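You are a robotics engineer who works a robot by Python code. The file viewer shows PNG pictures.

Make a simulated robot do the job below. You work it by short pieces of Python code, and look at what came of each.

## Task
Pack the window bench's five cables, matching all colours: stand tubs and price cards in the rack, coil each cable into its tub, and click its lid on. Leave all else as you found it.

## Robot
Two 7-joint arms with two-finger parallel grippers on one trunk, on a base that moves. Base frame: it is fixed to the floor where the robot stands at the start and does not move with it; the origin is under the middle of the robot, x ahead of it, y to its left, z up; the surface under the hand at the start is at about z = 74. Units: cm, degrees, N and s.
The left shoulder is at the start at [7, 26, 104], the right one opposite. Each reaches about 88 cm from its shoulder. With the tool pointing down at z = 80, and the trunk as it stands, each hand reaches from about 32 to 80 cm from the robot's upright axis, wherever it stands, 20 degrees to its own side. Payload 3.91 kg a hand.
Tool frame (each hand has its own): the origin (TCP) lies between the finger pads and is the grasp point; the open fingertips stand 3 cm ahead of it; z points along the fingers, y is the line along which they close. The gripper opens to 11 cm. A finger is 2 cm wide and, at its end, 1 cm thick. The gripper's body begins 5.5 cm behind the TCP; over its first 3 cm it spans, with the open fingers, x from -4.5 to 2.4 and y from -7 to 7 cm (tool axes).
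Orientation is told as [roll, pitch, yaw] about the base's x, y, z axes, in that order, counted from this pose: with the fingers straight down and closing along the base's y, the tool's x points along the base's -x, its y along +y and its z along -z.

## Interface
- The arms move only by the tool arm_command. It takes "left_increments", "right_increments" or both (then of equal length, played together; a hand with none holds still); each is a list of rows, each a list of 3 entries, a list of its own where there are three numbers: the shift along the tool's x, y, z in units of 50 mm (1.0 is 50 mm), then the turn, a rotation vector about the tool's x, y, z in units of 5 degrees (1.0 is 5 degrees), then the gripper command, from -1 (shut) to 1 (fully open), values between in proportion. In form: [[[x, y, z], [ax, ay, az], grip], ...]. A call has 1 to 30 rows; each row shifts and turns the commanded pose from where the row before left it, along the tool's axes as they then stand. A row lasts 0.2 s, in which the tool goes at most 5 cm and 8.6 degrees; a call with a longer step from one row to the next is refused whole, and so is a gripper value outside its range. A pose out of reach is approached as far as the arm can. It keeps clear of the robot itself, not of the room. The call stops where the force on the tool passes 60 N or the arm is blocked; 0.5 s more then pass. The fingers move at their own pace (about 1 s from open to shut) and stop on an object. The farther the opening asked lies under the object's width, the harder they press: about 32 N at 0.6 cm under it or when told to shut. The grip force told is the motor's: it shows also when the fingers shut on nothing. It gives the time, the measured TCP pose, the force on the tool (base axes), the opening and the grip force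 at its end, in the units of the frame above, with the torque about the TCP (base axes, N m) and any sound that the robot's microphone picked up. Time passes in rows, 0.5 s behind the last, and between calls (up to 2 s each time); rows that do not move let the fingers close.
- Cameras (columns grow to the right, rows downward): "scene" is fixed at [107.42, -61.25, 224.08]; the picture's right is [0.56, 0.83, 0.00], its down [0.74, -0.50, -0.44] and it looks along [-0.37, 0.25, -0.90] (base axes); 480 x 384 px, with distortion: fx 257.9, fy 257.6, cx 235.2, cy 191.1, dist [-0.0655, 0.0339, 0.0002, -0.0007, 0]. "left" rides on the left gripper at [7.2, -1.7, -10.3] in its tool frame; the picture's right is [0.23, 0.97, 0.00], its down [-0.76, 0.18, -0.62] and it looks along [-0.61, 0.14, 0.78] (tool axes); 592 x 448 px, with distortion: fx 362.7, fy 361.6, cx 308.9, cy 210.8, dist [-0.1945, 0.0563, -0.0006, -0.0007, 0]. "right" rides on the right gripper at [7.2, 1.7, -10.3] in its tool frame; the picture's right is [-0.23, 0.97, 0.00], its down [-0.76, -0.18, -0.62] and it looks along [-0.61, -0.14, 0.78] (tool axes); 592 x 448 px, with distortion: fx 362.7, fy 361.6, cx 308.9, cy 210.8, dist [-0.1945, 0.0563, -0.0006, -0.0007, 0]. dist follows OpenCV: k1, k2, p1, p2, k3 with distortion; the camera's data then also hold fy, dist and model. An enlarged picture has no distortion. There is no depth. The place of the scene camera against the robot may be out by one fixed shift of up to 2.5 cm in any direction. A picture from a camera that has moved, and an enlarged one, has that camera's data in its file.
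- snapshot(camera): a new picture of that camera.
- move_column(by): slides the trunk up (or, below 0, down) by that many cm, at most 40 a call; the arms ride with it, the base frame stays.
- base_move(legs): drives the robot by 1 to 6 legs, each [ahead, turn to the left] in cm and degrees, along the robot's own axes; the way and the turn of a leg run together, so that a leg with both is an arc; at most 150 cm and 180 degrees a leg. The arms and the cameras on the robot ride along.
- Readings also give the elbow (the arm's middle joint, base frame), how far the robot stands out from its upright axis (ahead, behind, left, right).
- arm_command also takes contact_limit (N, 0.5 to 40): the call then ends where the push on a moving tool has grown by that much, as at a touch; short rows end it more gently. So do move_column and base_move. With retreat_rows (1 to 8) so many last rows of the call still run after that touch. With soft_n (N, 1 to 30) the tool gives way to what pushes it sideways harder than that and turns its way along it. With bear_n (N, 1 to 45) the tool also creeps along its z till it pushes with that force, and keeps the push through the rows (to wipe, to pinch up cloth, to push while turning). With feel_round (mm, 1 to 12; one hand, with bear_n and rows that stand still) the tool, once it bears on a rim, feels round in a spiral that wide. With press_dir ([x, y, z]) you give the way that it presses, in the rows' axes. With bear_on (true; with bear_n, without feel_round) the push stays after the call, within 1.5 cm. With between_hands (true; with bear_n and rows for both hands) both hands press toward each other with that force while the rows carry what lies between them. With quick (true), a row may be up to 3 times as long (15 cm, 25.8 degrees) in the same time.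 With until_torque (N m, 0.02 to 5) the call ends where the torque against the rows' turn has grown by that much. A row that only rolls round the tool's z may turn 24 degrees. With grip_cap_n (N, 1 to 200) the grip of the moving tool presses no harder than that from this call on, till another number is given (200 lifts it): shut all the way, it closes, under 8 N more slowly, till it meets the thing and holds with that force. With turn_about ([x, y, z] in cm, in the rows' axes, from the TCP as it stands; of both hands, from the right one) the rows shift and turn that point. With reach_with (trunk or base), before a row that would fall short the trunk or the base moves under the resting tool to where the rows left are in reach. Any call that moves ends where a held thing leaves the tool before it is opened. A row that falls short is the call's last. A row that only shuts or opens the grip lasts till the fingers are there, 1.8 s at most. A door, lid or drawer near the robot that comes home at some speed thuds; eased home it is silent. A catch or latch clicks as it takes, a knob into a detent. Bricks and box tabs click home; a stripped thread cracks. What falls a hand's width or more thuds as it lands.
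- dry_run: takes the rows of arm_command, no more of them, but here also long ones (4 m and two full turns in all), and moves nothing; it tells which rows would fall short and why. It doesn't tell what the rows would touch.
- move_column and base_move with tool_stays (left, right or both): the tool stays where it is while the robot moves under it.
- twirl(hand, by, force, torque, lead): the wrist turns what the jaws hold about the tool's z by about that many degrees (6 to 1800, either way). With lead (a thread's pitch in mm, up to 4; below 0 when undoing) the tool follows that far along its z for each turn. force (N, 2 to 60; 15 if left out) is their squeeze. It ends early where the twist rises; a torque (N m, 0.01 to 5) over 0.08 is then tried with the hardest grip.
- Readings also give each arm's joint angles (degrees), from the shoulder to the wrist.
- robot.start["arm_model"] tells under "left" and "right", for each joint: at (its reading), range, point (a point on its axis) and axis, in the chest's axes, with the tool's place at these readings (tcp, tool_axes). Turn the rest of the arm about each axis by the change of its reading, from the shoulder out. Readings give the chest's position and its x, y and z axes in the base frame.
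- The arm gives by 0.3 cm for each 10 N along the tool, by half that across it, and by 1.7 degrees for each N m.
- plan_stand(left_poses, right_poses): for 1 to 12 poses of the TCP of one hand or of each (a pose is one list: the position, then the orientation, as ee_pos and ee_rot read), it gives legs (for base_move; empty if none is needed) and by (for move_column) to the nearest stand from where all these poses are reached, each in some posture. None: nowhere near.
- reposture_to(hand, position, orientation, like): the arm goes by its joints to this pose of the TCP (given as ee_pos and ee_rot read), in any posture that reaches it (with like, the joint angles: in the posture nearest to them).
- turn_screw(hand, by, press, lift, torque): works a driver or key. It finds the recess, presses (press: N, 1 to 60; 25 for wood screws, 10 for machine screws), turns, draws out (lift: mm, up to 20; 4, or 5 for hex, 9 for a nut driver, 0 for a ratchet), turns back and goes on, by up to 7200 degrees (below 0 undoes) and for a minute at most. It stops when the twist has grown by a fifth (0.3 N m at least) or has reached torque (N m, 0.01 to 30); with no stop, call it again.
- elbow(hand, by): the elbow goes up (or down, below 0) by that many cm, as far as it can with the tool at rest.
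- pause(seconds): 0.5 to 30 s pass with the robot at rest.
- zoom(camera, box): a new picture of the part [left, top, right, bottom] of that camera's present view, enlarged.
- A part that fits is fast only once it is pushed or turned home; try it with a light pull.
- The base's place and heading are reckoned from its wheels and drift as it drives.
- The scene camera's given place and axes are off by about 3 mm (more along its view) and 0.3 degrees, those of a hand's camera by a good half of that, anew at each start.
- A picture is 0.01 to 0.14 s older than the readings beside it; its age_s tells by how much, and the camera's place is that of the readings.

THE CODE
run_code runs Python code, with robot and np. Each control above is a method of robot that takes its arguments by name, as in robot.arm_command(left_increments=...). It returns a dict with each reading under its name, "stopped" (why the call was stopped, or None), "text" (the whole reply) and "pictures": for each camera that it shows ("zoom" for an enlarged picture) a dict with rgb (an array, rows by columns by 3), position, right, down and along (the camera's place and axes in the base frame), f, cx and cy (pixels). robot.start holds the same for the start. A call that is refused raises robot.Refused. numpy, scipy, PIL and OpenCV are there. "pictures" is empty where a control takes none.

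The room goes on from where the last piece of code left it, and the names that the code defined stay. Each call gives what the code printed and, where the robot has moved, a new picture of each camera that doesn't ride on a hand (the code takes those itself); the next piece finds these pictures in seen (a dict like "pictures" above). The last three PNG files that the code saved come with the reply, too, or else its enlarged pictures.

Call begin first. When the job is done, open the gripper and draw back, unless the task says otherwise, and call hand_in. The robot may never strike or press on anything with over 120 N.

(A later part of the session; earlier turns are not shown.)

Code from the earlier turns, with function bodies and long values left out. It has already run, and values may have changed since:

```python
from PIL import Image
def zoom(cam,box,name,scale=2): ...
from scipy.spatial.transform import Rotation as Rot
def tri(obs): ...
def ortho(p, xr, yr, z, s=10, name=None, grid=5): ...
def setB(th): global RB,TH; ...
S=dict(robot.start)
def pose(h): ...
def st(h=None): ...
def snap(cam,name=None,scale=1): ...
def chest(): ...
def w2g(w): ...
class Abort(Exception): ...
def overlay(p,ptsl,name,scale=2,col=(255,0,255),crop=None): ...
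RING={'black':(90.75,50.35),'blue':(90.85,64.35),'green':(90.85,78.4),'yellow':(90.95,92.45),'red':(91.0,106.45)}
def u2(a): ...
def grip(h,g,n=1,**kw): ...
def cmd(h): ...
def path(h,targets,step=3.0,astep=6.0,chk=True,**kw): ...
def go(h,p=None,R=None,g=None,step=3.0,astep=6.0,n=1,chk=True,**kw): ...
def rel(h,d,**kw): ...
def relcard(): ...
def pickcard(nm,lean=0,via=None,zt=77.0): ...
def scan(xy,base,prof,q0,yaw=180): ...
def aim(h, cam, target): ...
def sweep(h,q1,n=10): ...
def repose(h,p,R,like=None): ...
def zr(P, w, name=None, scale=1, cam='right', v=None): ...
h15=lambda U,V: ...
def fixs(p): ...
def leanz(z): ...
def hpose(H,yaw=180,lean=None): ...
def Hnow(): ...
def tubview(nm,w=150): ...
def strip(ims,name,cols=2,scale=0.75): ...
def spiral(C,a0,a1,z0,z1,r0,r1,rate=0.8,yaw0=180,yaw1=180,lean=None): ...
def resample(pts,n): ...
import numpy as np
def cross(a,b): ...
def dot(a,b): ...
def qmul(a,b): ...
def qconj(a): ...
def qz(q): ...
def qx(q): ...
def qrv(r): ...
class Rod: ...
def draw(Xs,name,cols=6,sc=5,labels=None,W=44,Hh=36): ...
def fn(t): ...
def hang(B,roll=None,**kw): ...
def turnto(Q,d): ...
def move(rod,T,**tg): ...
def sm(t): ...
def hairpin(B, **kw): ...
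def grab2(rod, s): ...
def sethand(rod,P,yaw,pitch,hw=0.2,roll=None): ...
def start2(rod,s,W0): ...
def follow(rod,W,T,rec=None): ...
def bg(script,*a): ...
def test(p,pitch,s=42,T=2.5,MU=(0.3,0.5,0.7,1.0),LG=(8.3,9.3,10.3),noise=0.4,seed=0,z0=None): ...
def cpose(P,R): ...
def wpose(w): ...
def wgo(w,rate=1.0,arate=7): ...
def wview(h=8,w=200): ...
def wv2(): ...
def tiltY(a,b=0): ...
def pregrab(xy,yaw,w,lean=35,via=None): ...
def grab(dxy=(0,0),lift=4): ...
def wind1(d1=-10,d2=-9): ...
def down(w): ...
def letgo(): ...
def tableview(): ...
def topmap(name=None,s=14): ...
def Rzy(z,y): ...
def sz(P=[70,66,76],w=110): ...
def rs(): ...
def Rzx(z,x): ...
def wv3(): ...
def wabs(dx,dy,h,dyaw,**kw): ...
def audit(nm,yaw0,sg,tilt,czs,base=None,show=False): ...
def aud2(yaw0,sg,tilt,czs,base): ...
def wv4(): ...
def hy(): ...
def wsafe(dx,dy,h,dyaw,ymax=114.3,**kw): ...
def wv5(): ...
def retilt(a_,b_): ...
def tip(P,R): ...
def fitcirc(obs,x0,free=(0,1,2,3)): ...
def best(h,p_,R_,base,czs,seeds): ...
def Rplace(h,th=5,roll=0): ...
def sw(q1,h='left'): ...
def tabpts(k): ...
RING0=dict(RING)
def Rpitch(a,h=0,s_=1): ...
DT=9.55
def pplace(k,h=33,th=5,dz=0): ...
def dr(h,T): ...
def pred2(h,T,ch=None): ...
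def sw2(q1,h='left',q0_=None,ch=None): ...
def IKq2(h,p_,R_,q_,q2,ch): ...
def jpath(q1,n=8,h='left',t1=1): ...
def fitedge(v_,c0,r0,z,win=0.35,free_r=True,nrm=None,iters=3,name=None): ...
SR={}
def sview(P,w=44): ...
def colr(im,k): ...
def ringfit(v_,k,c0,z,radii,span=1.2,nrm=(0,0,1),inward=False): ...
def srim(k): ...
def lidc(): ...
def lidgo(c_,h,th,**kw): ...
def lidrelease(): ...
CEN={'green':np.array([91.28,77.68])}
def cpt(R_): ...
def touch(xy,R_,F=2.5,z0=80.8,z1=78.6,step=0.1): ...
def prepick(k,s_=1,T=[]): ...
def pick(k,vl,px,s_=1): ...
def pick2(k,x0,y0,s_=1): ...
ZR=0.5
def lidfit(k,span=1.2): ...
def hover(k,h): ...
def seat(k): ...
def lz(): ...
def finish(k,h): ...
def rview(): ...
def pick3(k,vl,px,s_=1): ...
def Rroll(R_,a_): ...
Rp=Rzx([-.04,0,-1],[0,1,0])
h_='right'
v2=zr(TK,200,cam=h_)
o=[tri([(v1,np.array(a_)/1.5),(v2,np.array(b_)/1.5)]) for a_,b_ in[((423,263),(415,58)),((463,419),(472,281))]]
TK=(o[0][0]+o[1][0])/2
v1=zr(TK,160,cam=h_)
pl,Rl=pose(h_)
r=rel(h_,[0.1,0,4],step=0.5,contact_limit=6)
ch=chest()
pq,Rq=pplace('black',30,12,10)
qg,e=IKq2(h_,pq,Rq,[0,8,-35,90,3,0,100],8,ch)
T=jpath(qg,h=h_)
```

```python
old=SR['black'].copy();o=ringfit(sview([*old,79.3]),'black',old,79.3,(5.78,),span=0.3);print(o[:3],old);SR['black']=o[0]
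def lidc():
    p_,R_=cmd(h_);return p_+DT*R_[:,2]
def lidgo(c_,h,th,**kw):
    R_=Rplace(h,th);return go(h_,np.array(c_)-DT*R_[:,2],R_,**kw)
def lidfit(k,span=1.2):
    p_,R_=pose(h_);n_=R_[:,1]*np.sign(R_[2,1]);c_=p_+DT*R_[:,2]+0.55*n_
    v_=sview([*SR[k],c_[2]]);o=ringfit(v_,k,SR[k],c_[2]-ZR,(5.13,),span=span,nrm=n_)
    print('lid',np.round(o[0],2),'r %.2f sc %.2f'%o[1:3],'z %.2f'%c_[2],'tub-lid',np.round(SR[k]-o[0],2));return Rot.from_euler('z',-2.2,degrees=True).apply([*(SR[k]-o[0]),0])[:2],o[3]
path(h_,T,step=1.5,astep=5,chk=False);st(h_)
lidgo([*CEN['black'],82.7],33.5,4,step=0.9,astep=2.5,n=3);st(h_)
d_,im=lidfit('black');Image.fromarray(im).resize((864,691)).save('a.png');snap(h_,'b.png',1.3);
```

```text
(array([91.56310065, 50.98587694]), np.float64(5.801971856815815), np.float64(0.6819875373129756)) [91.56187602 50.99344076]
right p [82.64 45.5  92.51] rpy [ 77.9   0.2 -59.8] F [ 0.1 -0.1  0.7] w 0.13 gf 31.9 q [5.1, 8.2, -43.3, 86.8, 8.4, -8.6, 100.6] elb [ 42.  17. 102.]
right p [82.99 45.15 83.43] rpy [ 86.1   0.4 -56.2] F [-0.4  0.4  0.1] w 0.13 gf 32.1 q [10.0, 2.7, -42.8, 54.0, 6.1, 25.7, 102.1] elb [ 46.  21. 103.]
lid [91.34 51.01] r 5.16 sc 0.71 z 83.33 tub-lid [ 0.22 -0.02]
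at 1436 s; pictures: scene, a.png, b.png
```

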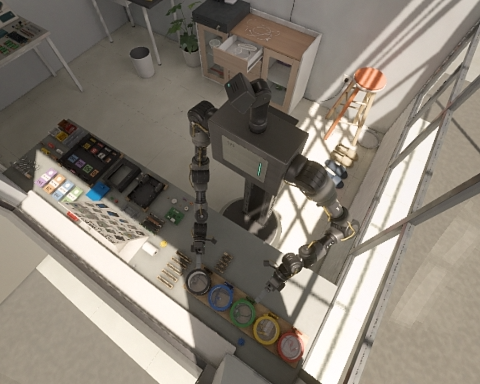

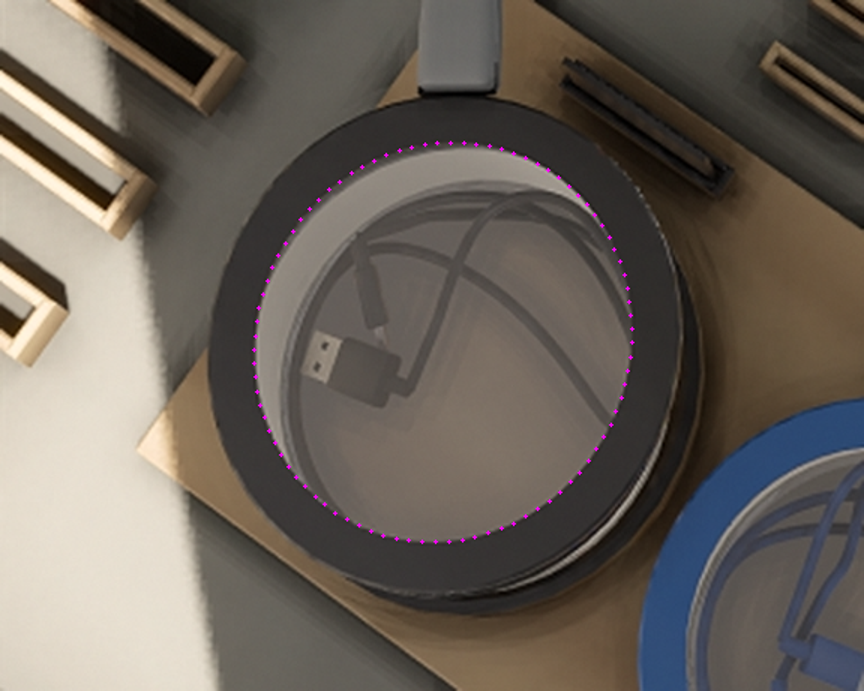

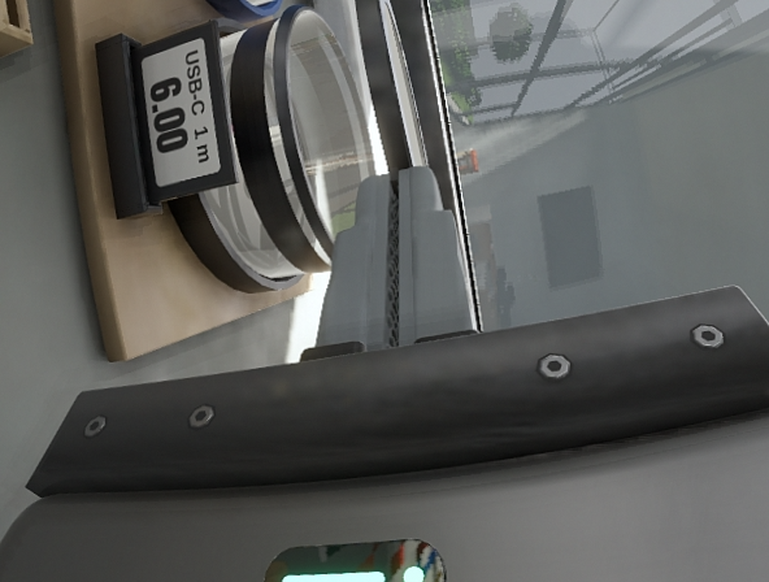

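```python
c_=lidc();c_[:2]+=d_;c_[2]=80.8
lidgo(c_,33.5,4,step=0.4,n=4,contact_limit=2.5)
for i in range(4):
    d_,im=lidfit('black',0.4)
    if np.linalg.norm(d_)<0.07: break
    rel(h_,[*d_,0],n=3)
st(h_)
if np.linalg.norm(d_)>0.1: raise Abort('not centred')
def rz(): return robot.zoom(camera='right',box=[130,0,450,242])['pictures']['zoom']['rgb']
i0=rz()
r=rel(h_,[0,0,-1.9],step=0.1,contact_limit=2.5);st(h_);p_,R_=pose(h_);print('centre',np.round(p_+DT*R_[:,2],2))
d_,im=lidfit('black',0.4);Image.fromarray(im).resize((720,576)).save('a.png');strip([i0,rz()],'b.png',2,1.1)
```

```text
lid [91.44 50.92] r 5.16 sc 0.73 z 81.30 tub-lid [0.12 0.07]
lid [91.64 51.03] r 5.15 sc 0.73 z 81.41 tub-lid [-0.07 -0.04]
lid [91.61 51.01] r 5.15 sc 0.73 z 81.29 tub-lid [-0.04 -0.03]
right p [83.11 45.   81.39] rpy [ 86.1   0.2 -56.2] F [0.4 0.5 0.2] w 0.13 gf 31.9 q [12.1, 0.4, -42.2, 45.3, 5.7, 31.2, 102.0] elb [ 47.  23. 103.]
  >> heard: snap | stopped in row 19 (right hand): the force on the tool changed by as much as was asked; the commanded pose now lies on the row's line, as far along as the tool got
  STOPPED stopped in row 19 (right hand): the force on the tool changed by as much as was asked; the commanded pose now lies on the row's line, as far along as the tool got
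right p [83.08 45.11 79.89] rpy [ 86.5   0.2 -56.1] F [ 0.4 -0.1  0.3] w 0.13 gf 31.9 q [14.3, -2.1, -41.5, 36.4, 5.5, 37.1, 101.7] elb [ 48.  24. 104.]
centre [90.99 50.42 79.31]
lid [91.61 50.9 ] r 5.14 sc 0.70 z 79.86 tub-lid [-0.05  0.08]
at 1443 s; pictures: scene, a.png, b.png
```

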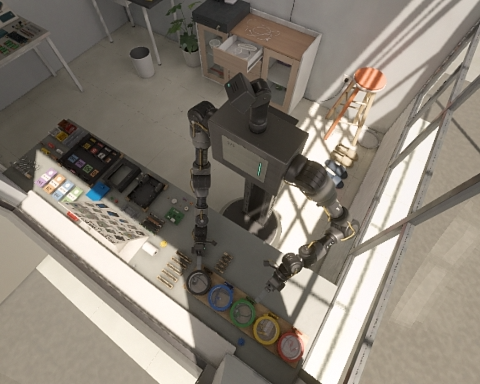

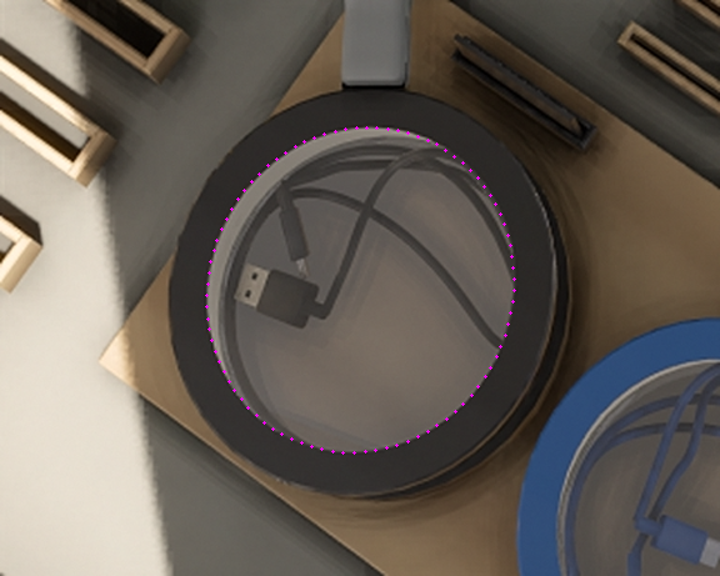

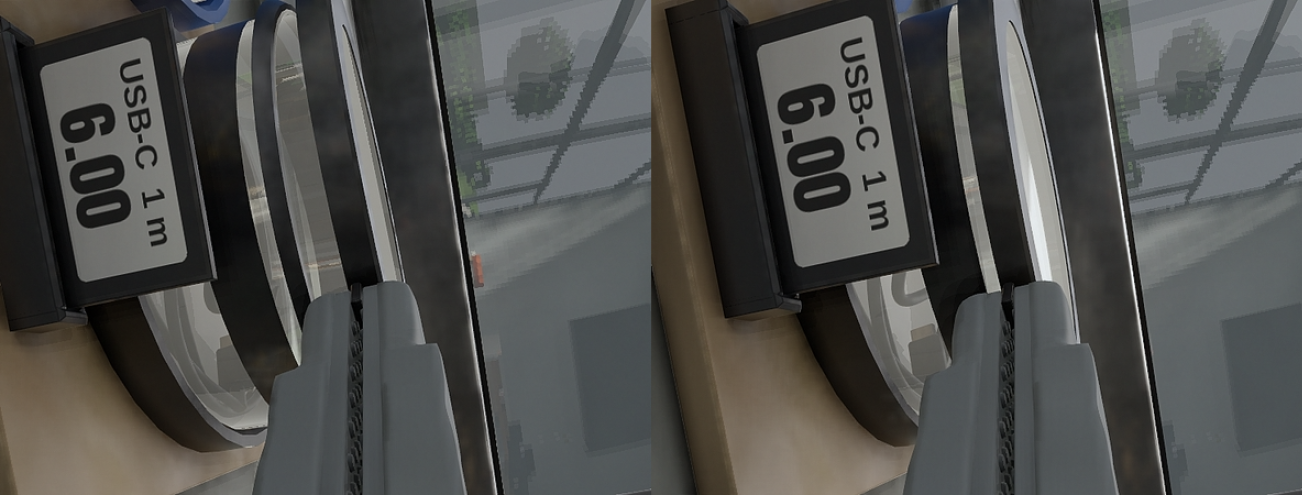

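```python
CEN['black']=np.array([90.95,50.4])
grip(h_,w2g(1.6),n=3);p_,R_=cmd(h_);go(h_,p_-0.2*R_[:,2],n=2);ims=[rz()]
rel(h_,[0,0,1.1],step=0.15,contact_limit=4);ims.append(rz())
rel(h_,[0,0,-1.1],step=0.15,contact_limit=4);p_,R_=cmd(h_);go(h_,p_-2.3*R_[:,2],step=0.4,contact_limit=4);rel(h_,[0,0,7],step=1.2)
strip(ims,'a.png',2,1.1)
def touch(xy,R_,F=2.5,z0=80.8,z1=78.6,step=0.1):
    o_=R_@cpt(R_)
    go(h_,np.r_[xy,z0]-o_,R_,-1,step=0.8,n=2)
    r=go(h_,np.r_[xy,z1]-o_,R_,-1,step=step,contact_limit=F);p_,Rr=pose(h_);z_=(p_+Rr@cpt(Rr))[2]
    print('touch',np.round(xy,1),'limit',F,'z %.2f'%z_,'F',np.round(RB.T@np.array(S[h_+'_ft_force']),1));return z_
Rq=Rpitch(42,25);k='black'
T=[(np.r_[CEN[k]-6.5*u2(33),92.],Rpitch(62,30),-1),(np.r_[CEN[k],84]-Rq@cpt(Rq),Rq,-1)]
path(h_,T,step=1.5,astep=5);st(h_)
touch(CEN[k],Rq,z0=81);touch(CEN[k],Rq,25,z0=80.5);touch(CEN[k],Rq,z0=80.7);rel(h_,[0,0,7],step=1.2);
```

```text
right p [89.71 49.96 87.16] rpy [ 42.1  -0.3 -65. ] F [0.1 0.9 0.2] w 0.0 gf 22.2 q [21.7, -6.5, -39.6, 66.0, 2.1, -45.9, 103.1] elb [ 53.  27. 106.]
  >> stopped in row 11 (right hand): the force on the tool changed by as much as was asked; the commanded pose now lies on the row's line, as far along as the tool got
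  STOPPED stopped in row 11 (right hand): the force on the tool changed by as much as was asked; the commanded pose now lies on the row's line, as far along as the tool got
touch [91.  50.4] limit 2.5 z 80.16 F [-0.2 -0.5  1.6]
  >> stopped in row 19 (right hand): the force on the tool changed by as much as was asked; the commanded pose now lies on the row's line, as far along as the tool got
  STOPPED stopped in row 19 (right hand): the force on the tool changed by as much as was asked; the commanded pose now lies on the row's line, as far along as the tool got
touch [91.  50.4] limit 25 z 80.25 F [-0.3  0.   6.8]
  >> stopped in row 3 (right hand): the force on the tool changed by as much as was asked; the commanded pose now lies on the row's line, as far along as the tool got
  STOPPED stopped in row 3 (right hand): the force on the tool changed by as much as was asked; the commanded pose now lies on the row's line, as far along as the tool got
touch [91.  50.4] limit 2.5 z 80.08 F [1.1 0.4 1.2]
at 1467 s; pictures: scene, a.png
```

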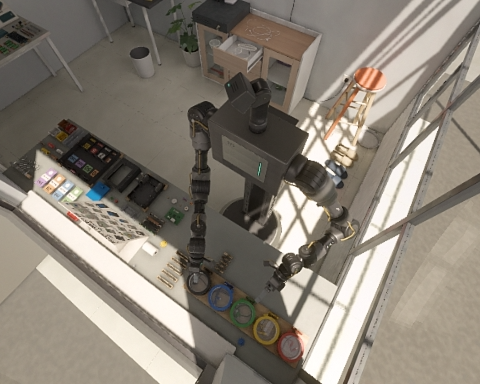

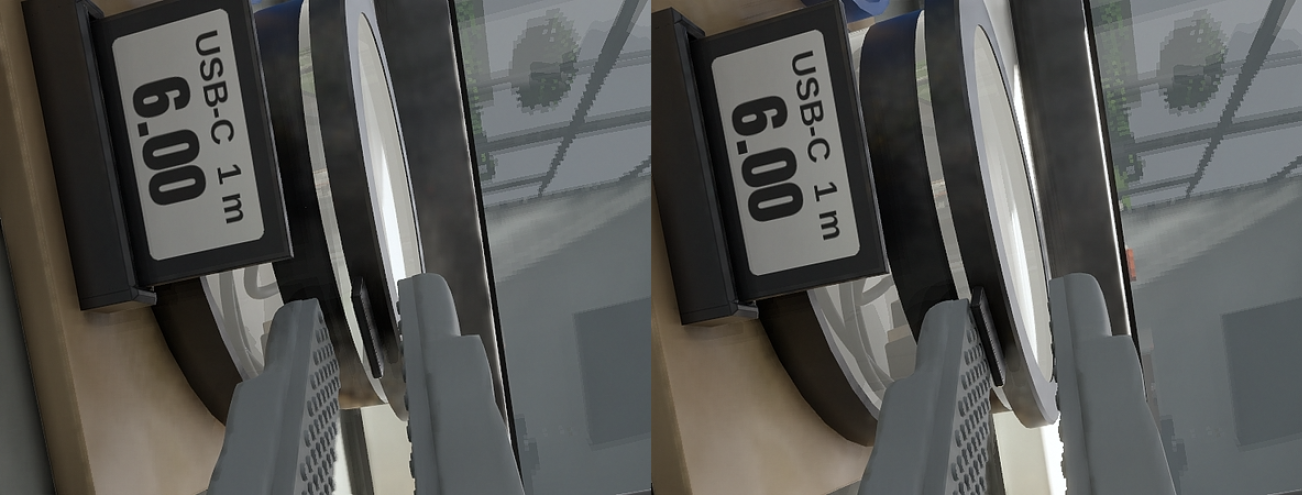

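```python
path('right',[(np.array([80,40,100.]),Rpitch(60,20),1),(np.array([70,30,106.]),Rpitch(65,15),1)],step=2);st('right')
T=[(np.array([74,76,104.]),Rpitch(62,-5,-1),1)];print(dr('left',T));path('left',T,step=1.5);st('left')
vs=fixs(snap('scene'));b_=sview([91,78,78],150)
ortho(b_,(78,100),(40,116),77,s=20,name='a.png',grid=0)
s0=robot.start['pictures']['scene']['rgb'];strip([s0,snap('scene')['rgb']],'b.png',2,1.8)
```

```text
right p [ 70.03  30.12 106.07] rpy [ 64.6  -0.  -74.7] F [-0.3  0.3 -0.2] w 11.02 gf 0.1 q [-14.4, 21.7, -36.8, 138.8, 28.2, -50.4, 85.7] elb [ 30.   9. 104.]
(2, 'every row is in reach')
left p [ 74.07  75.84 104.17] rpy [-61.9   0.2  84.9] F [ 0.4 -0.5  0. ] w 11.0 gf 0.2 q [-22.1, 23.8, -6.3, 134.8, 2.2, -49.3, 111.2] elb [ 29.  88. 106.]
at 1473 s; pictures: scene, a.png, b.png
```

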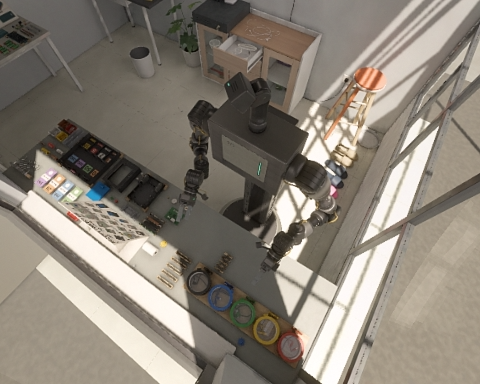

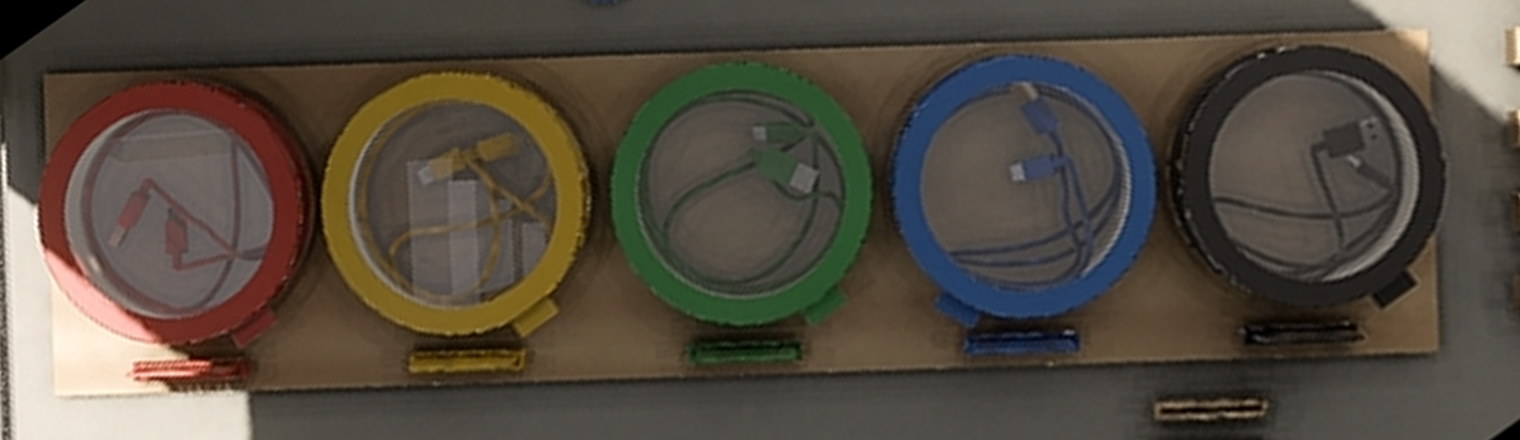

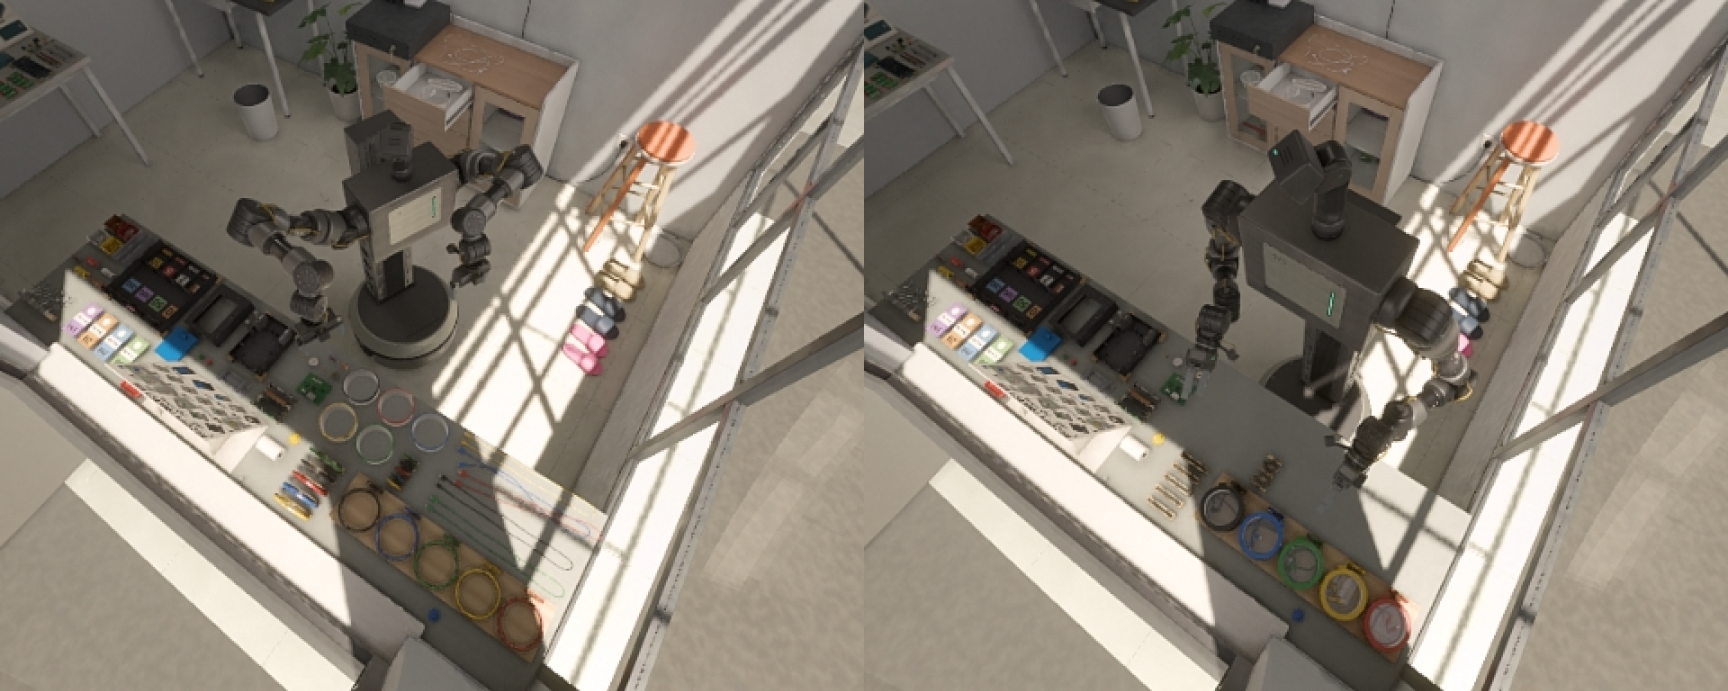

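```python
from PIL import Image
r = robot.snapshot(camera="scene")
im = r["pictures"]["scene"]["rgb"]
Image.fromarray(im).resize((1200,960), Image.LANCZOS).save("final_scene.png")
for c in ("left","right"):
    rr = robot.snapshot(camera=c)
    Image.fromarray(rr["pictures"][c]["rgb"]).save(f"final_{c}.png")
print(r["text"][:1500])
```

```text
taken
at 1473 s; pictures: final_scene.png, final_left.png, final_right.png
```

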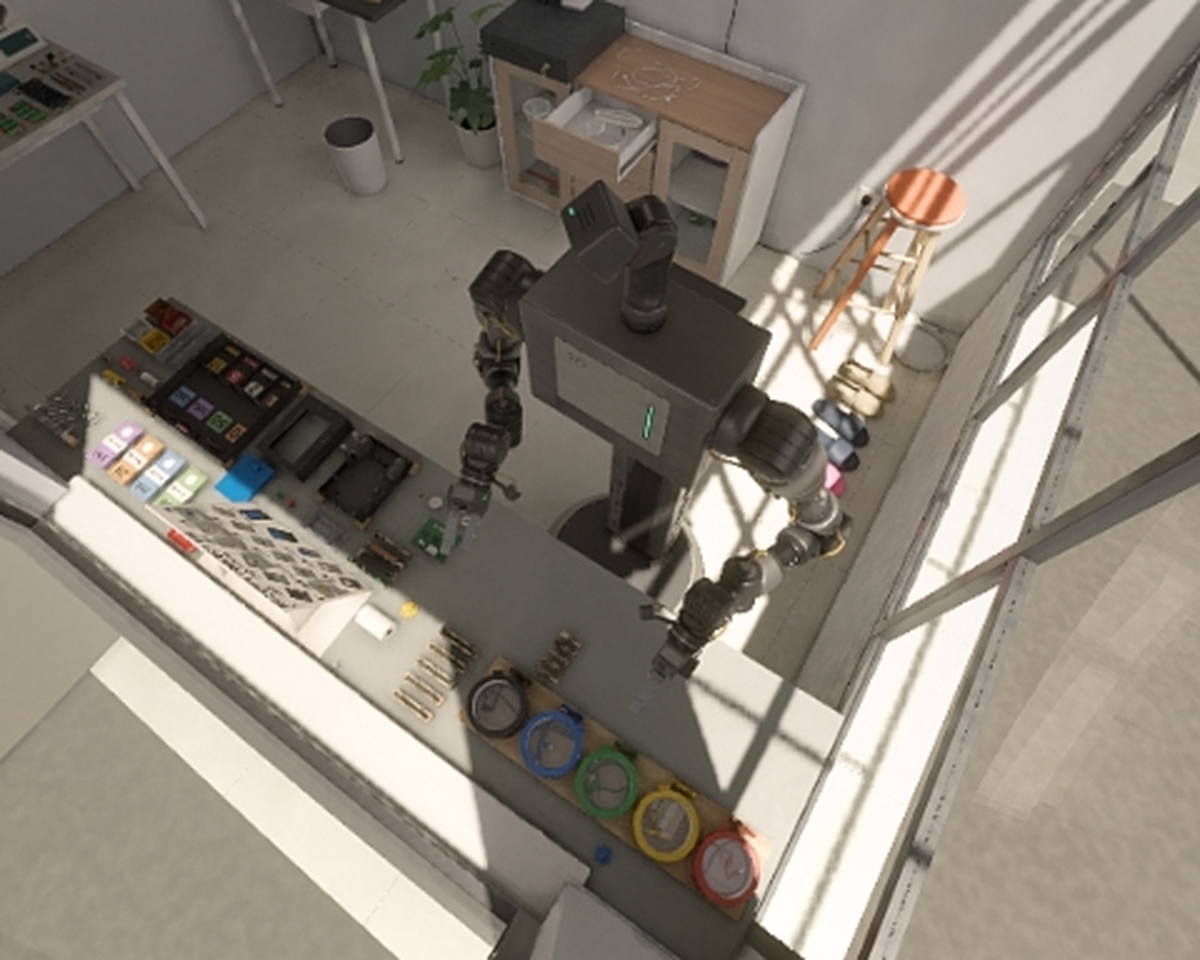

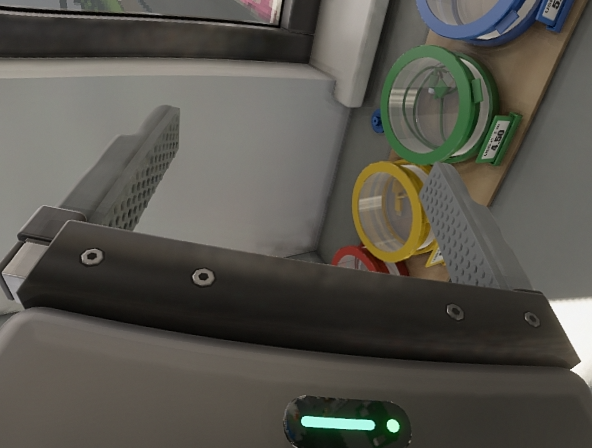

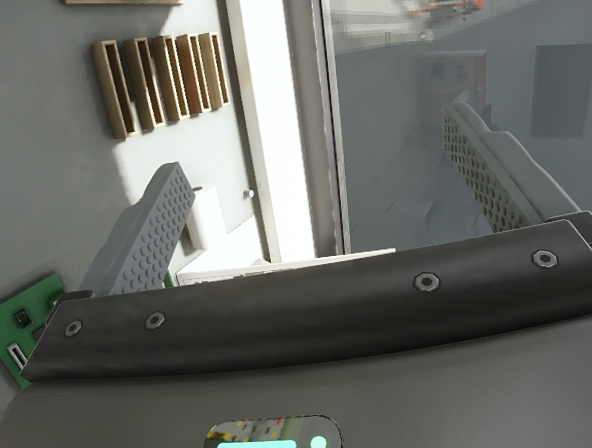

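Request:
hand_in()

```text
Handed in.
```

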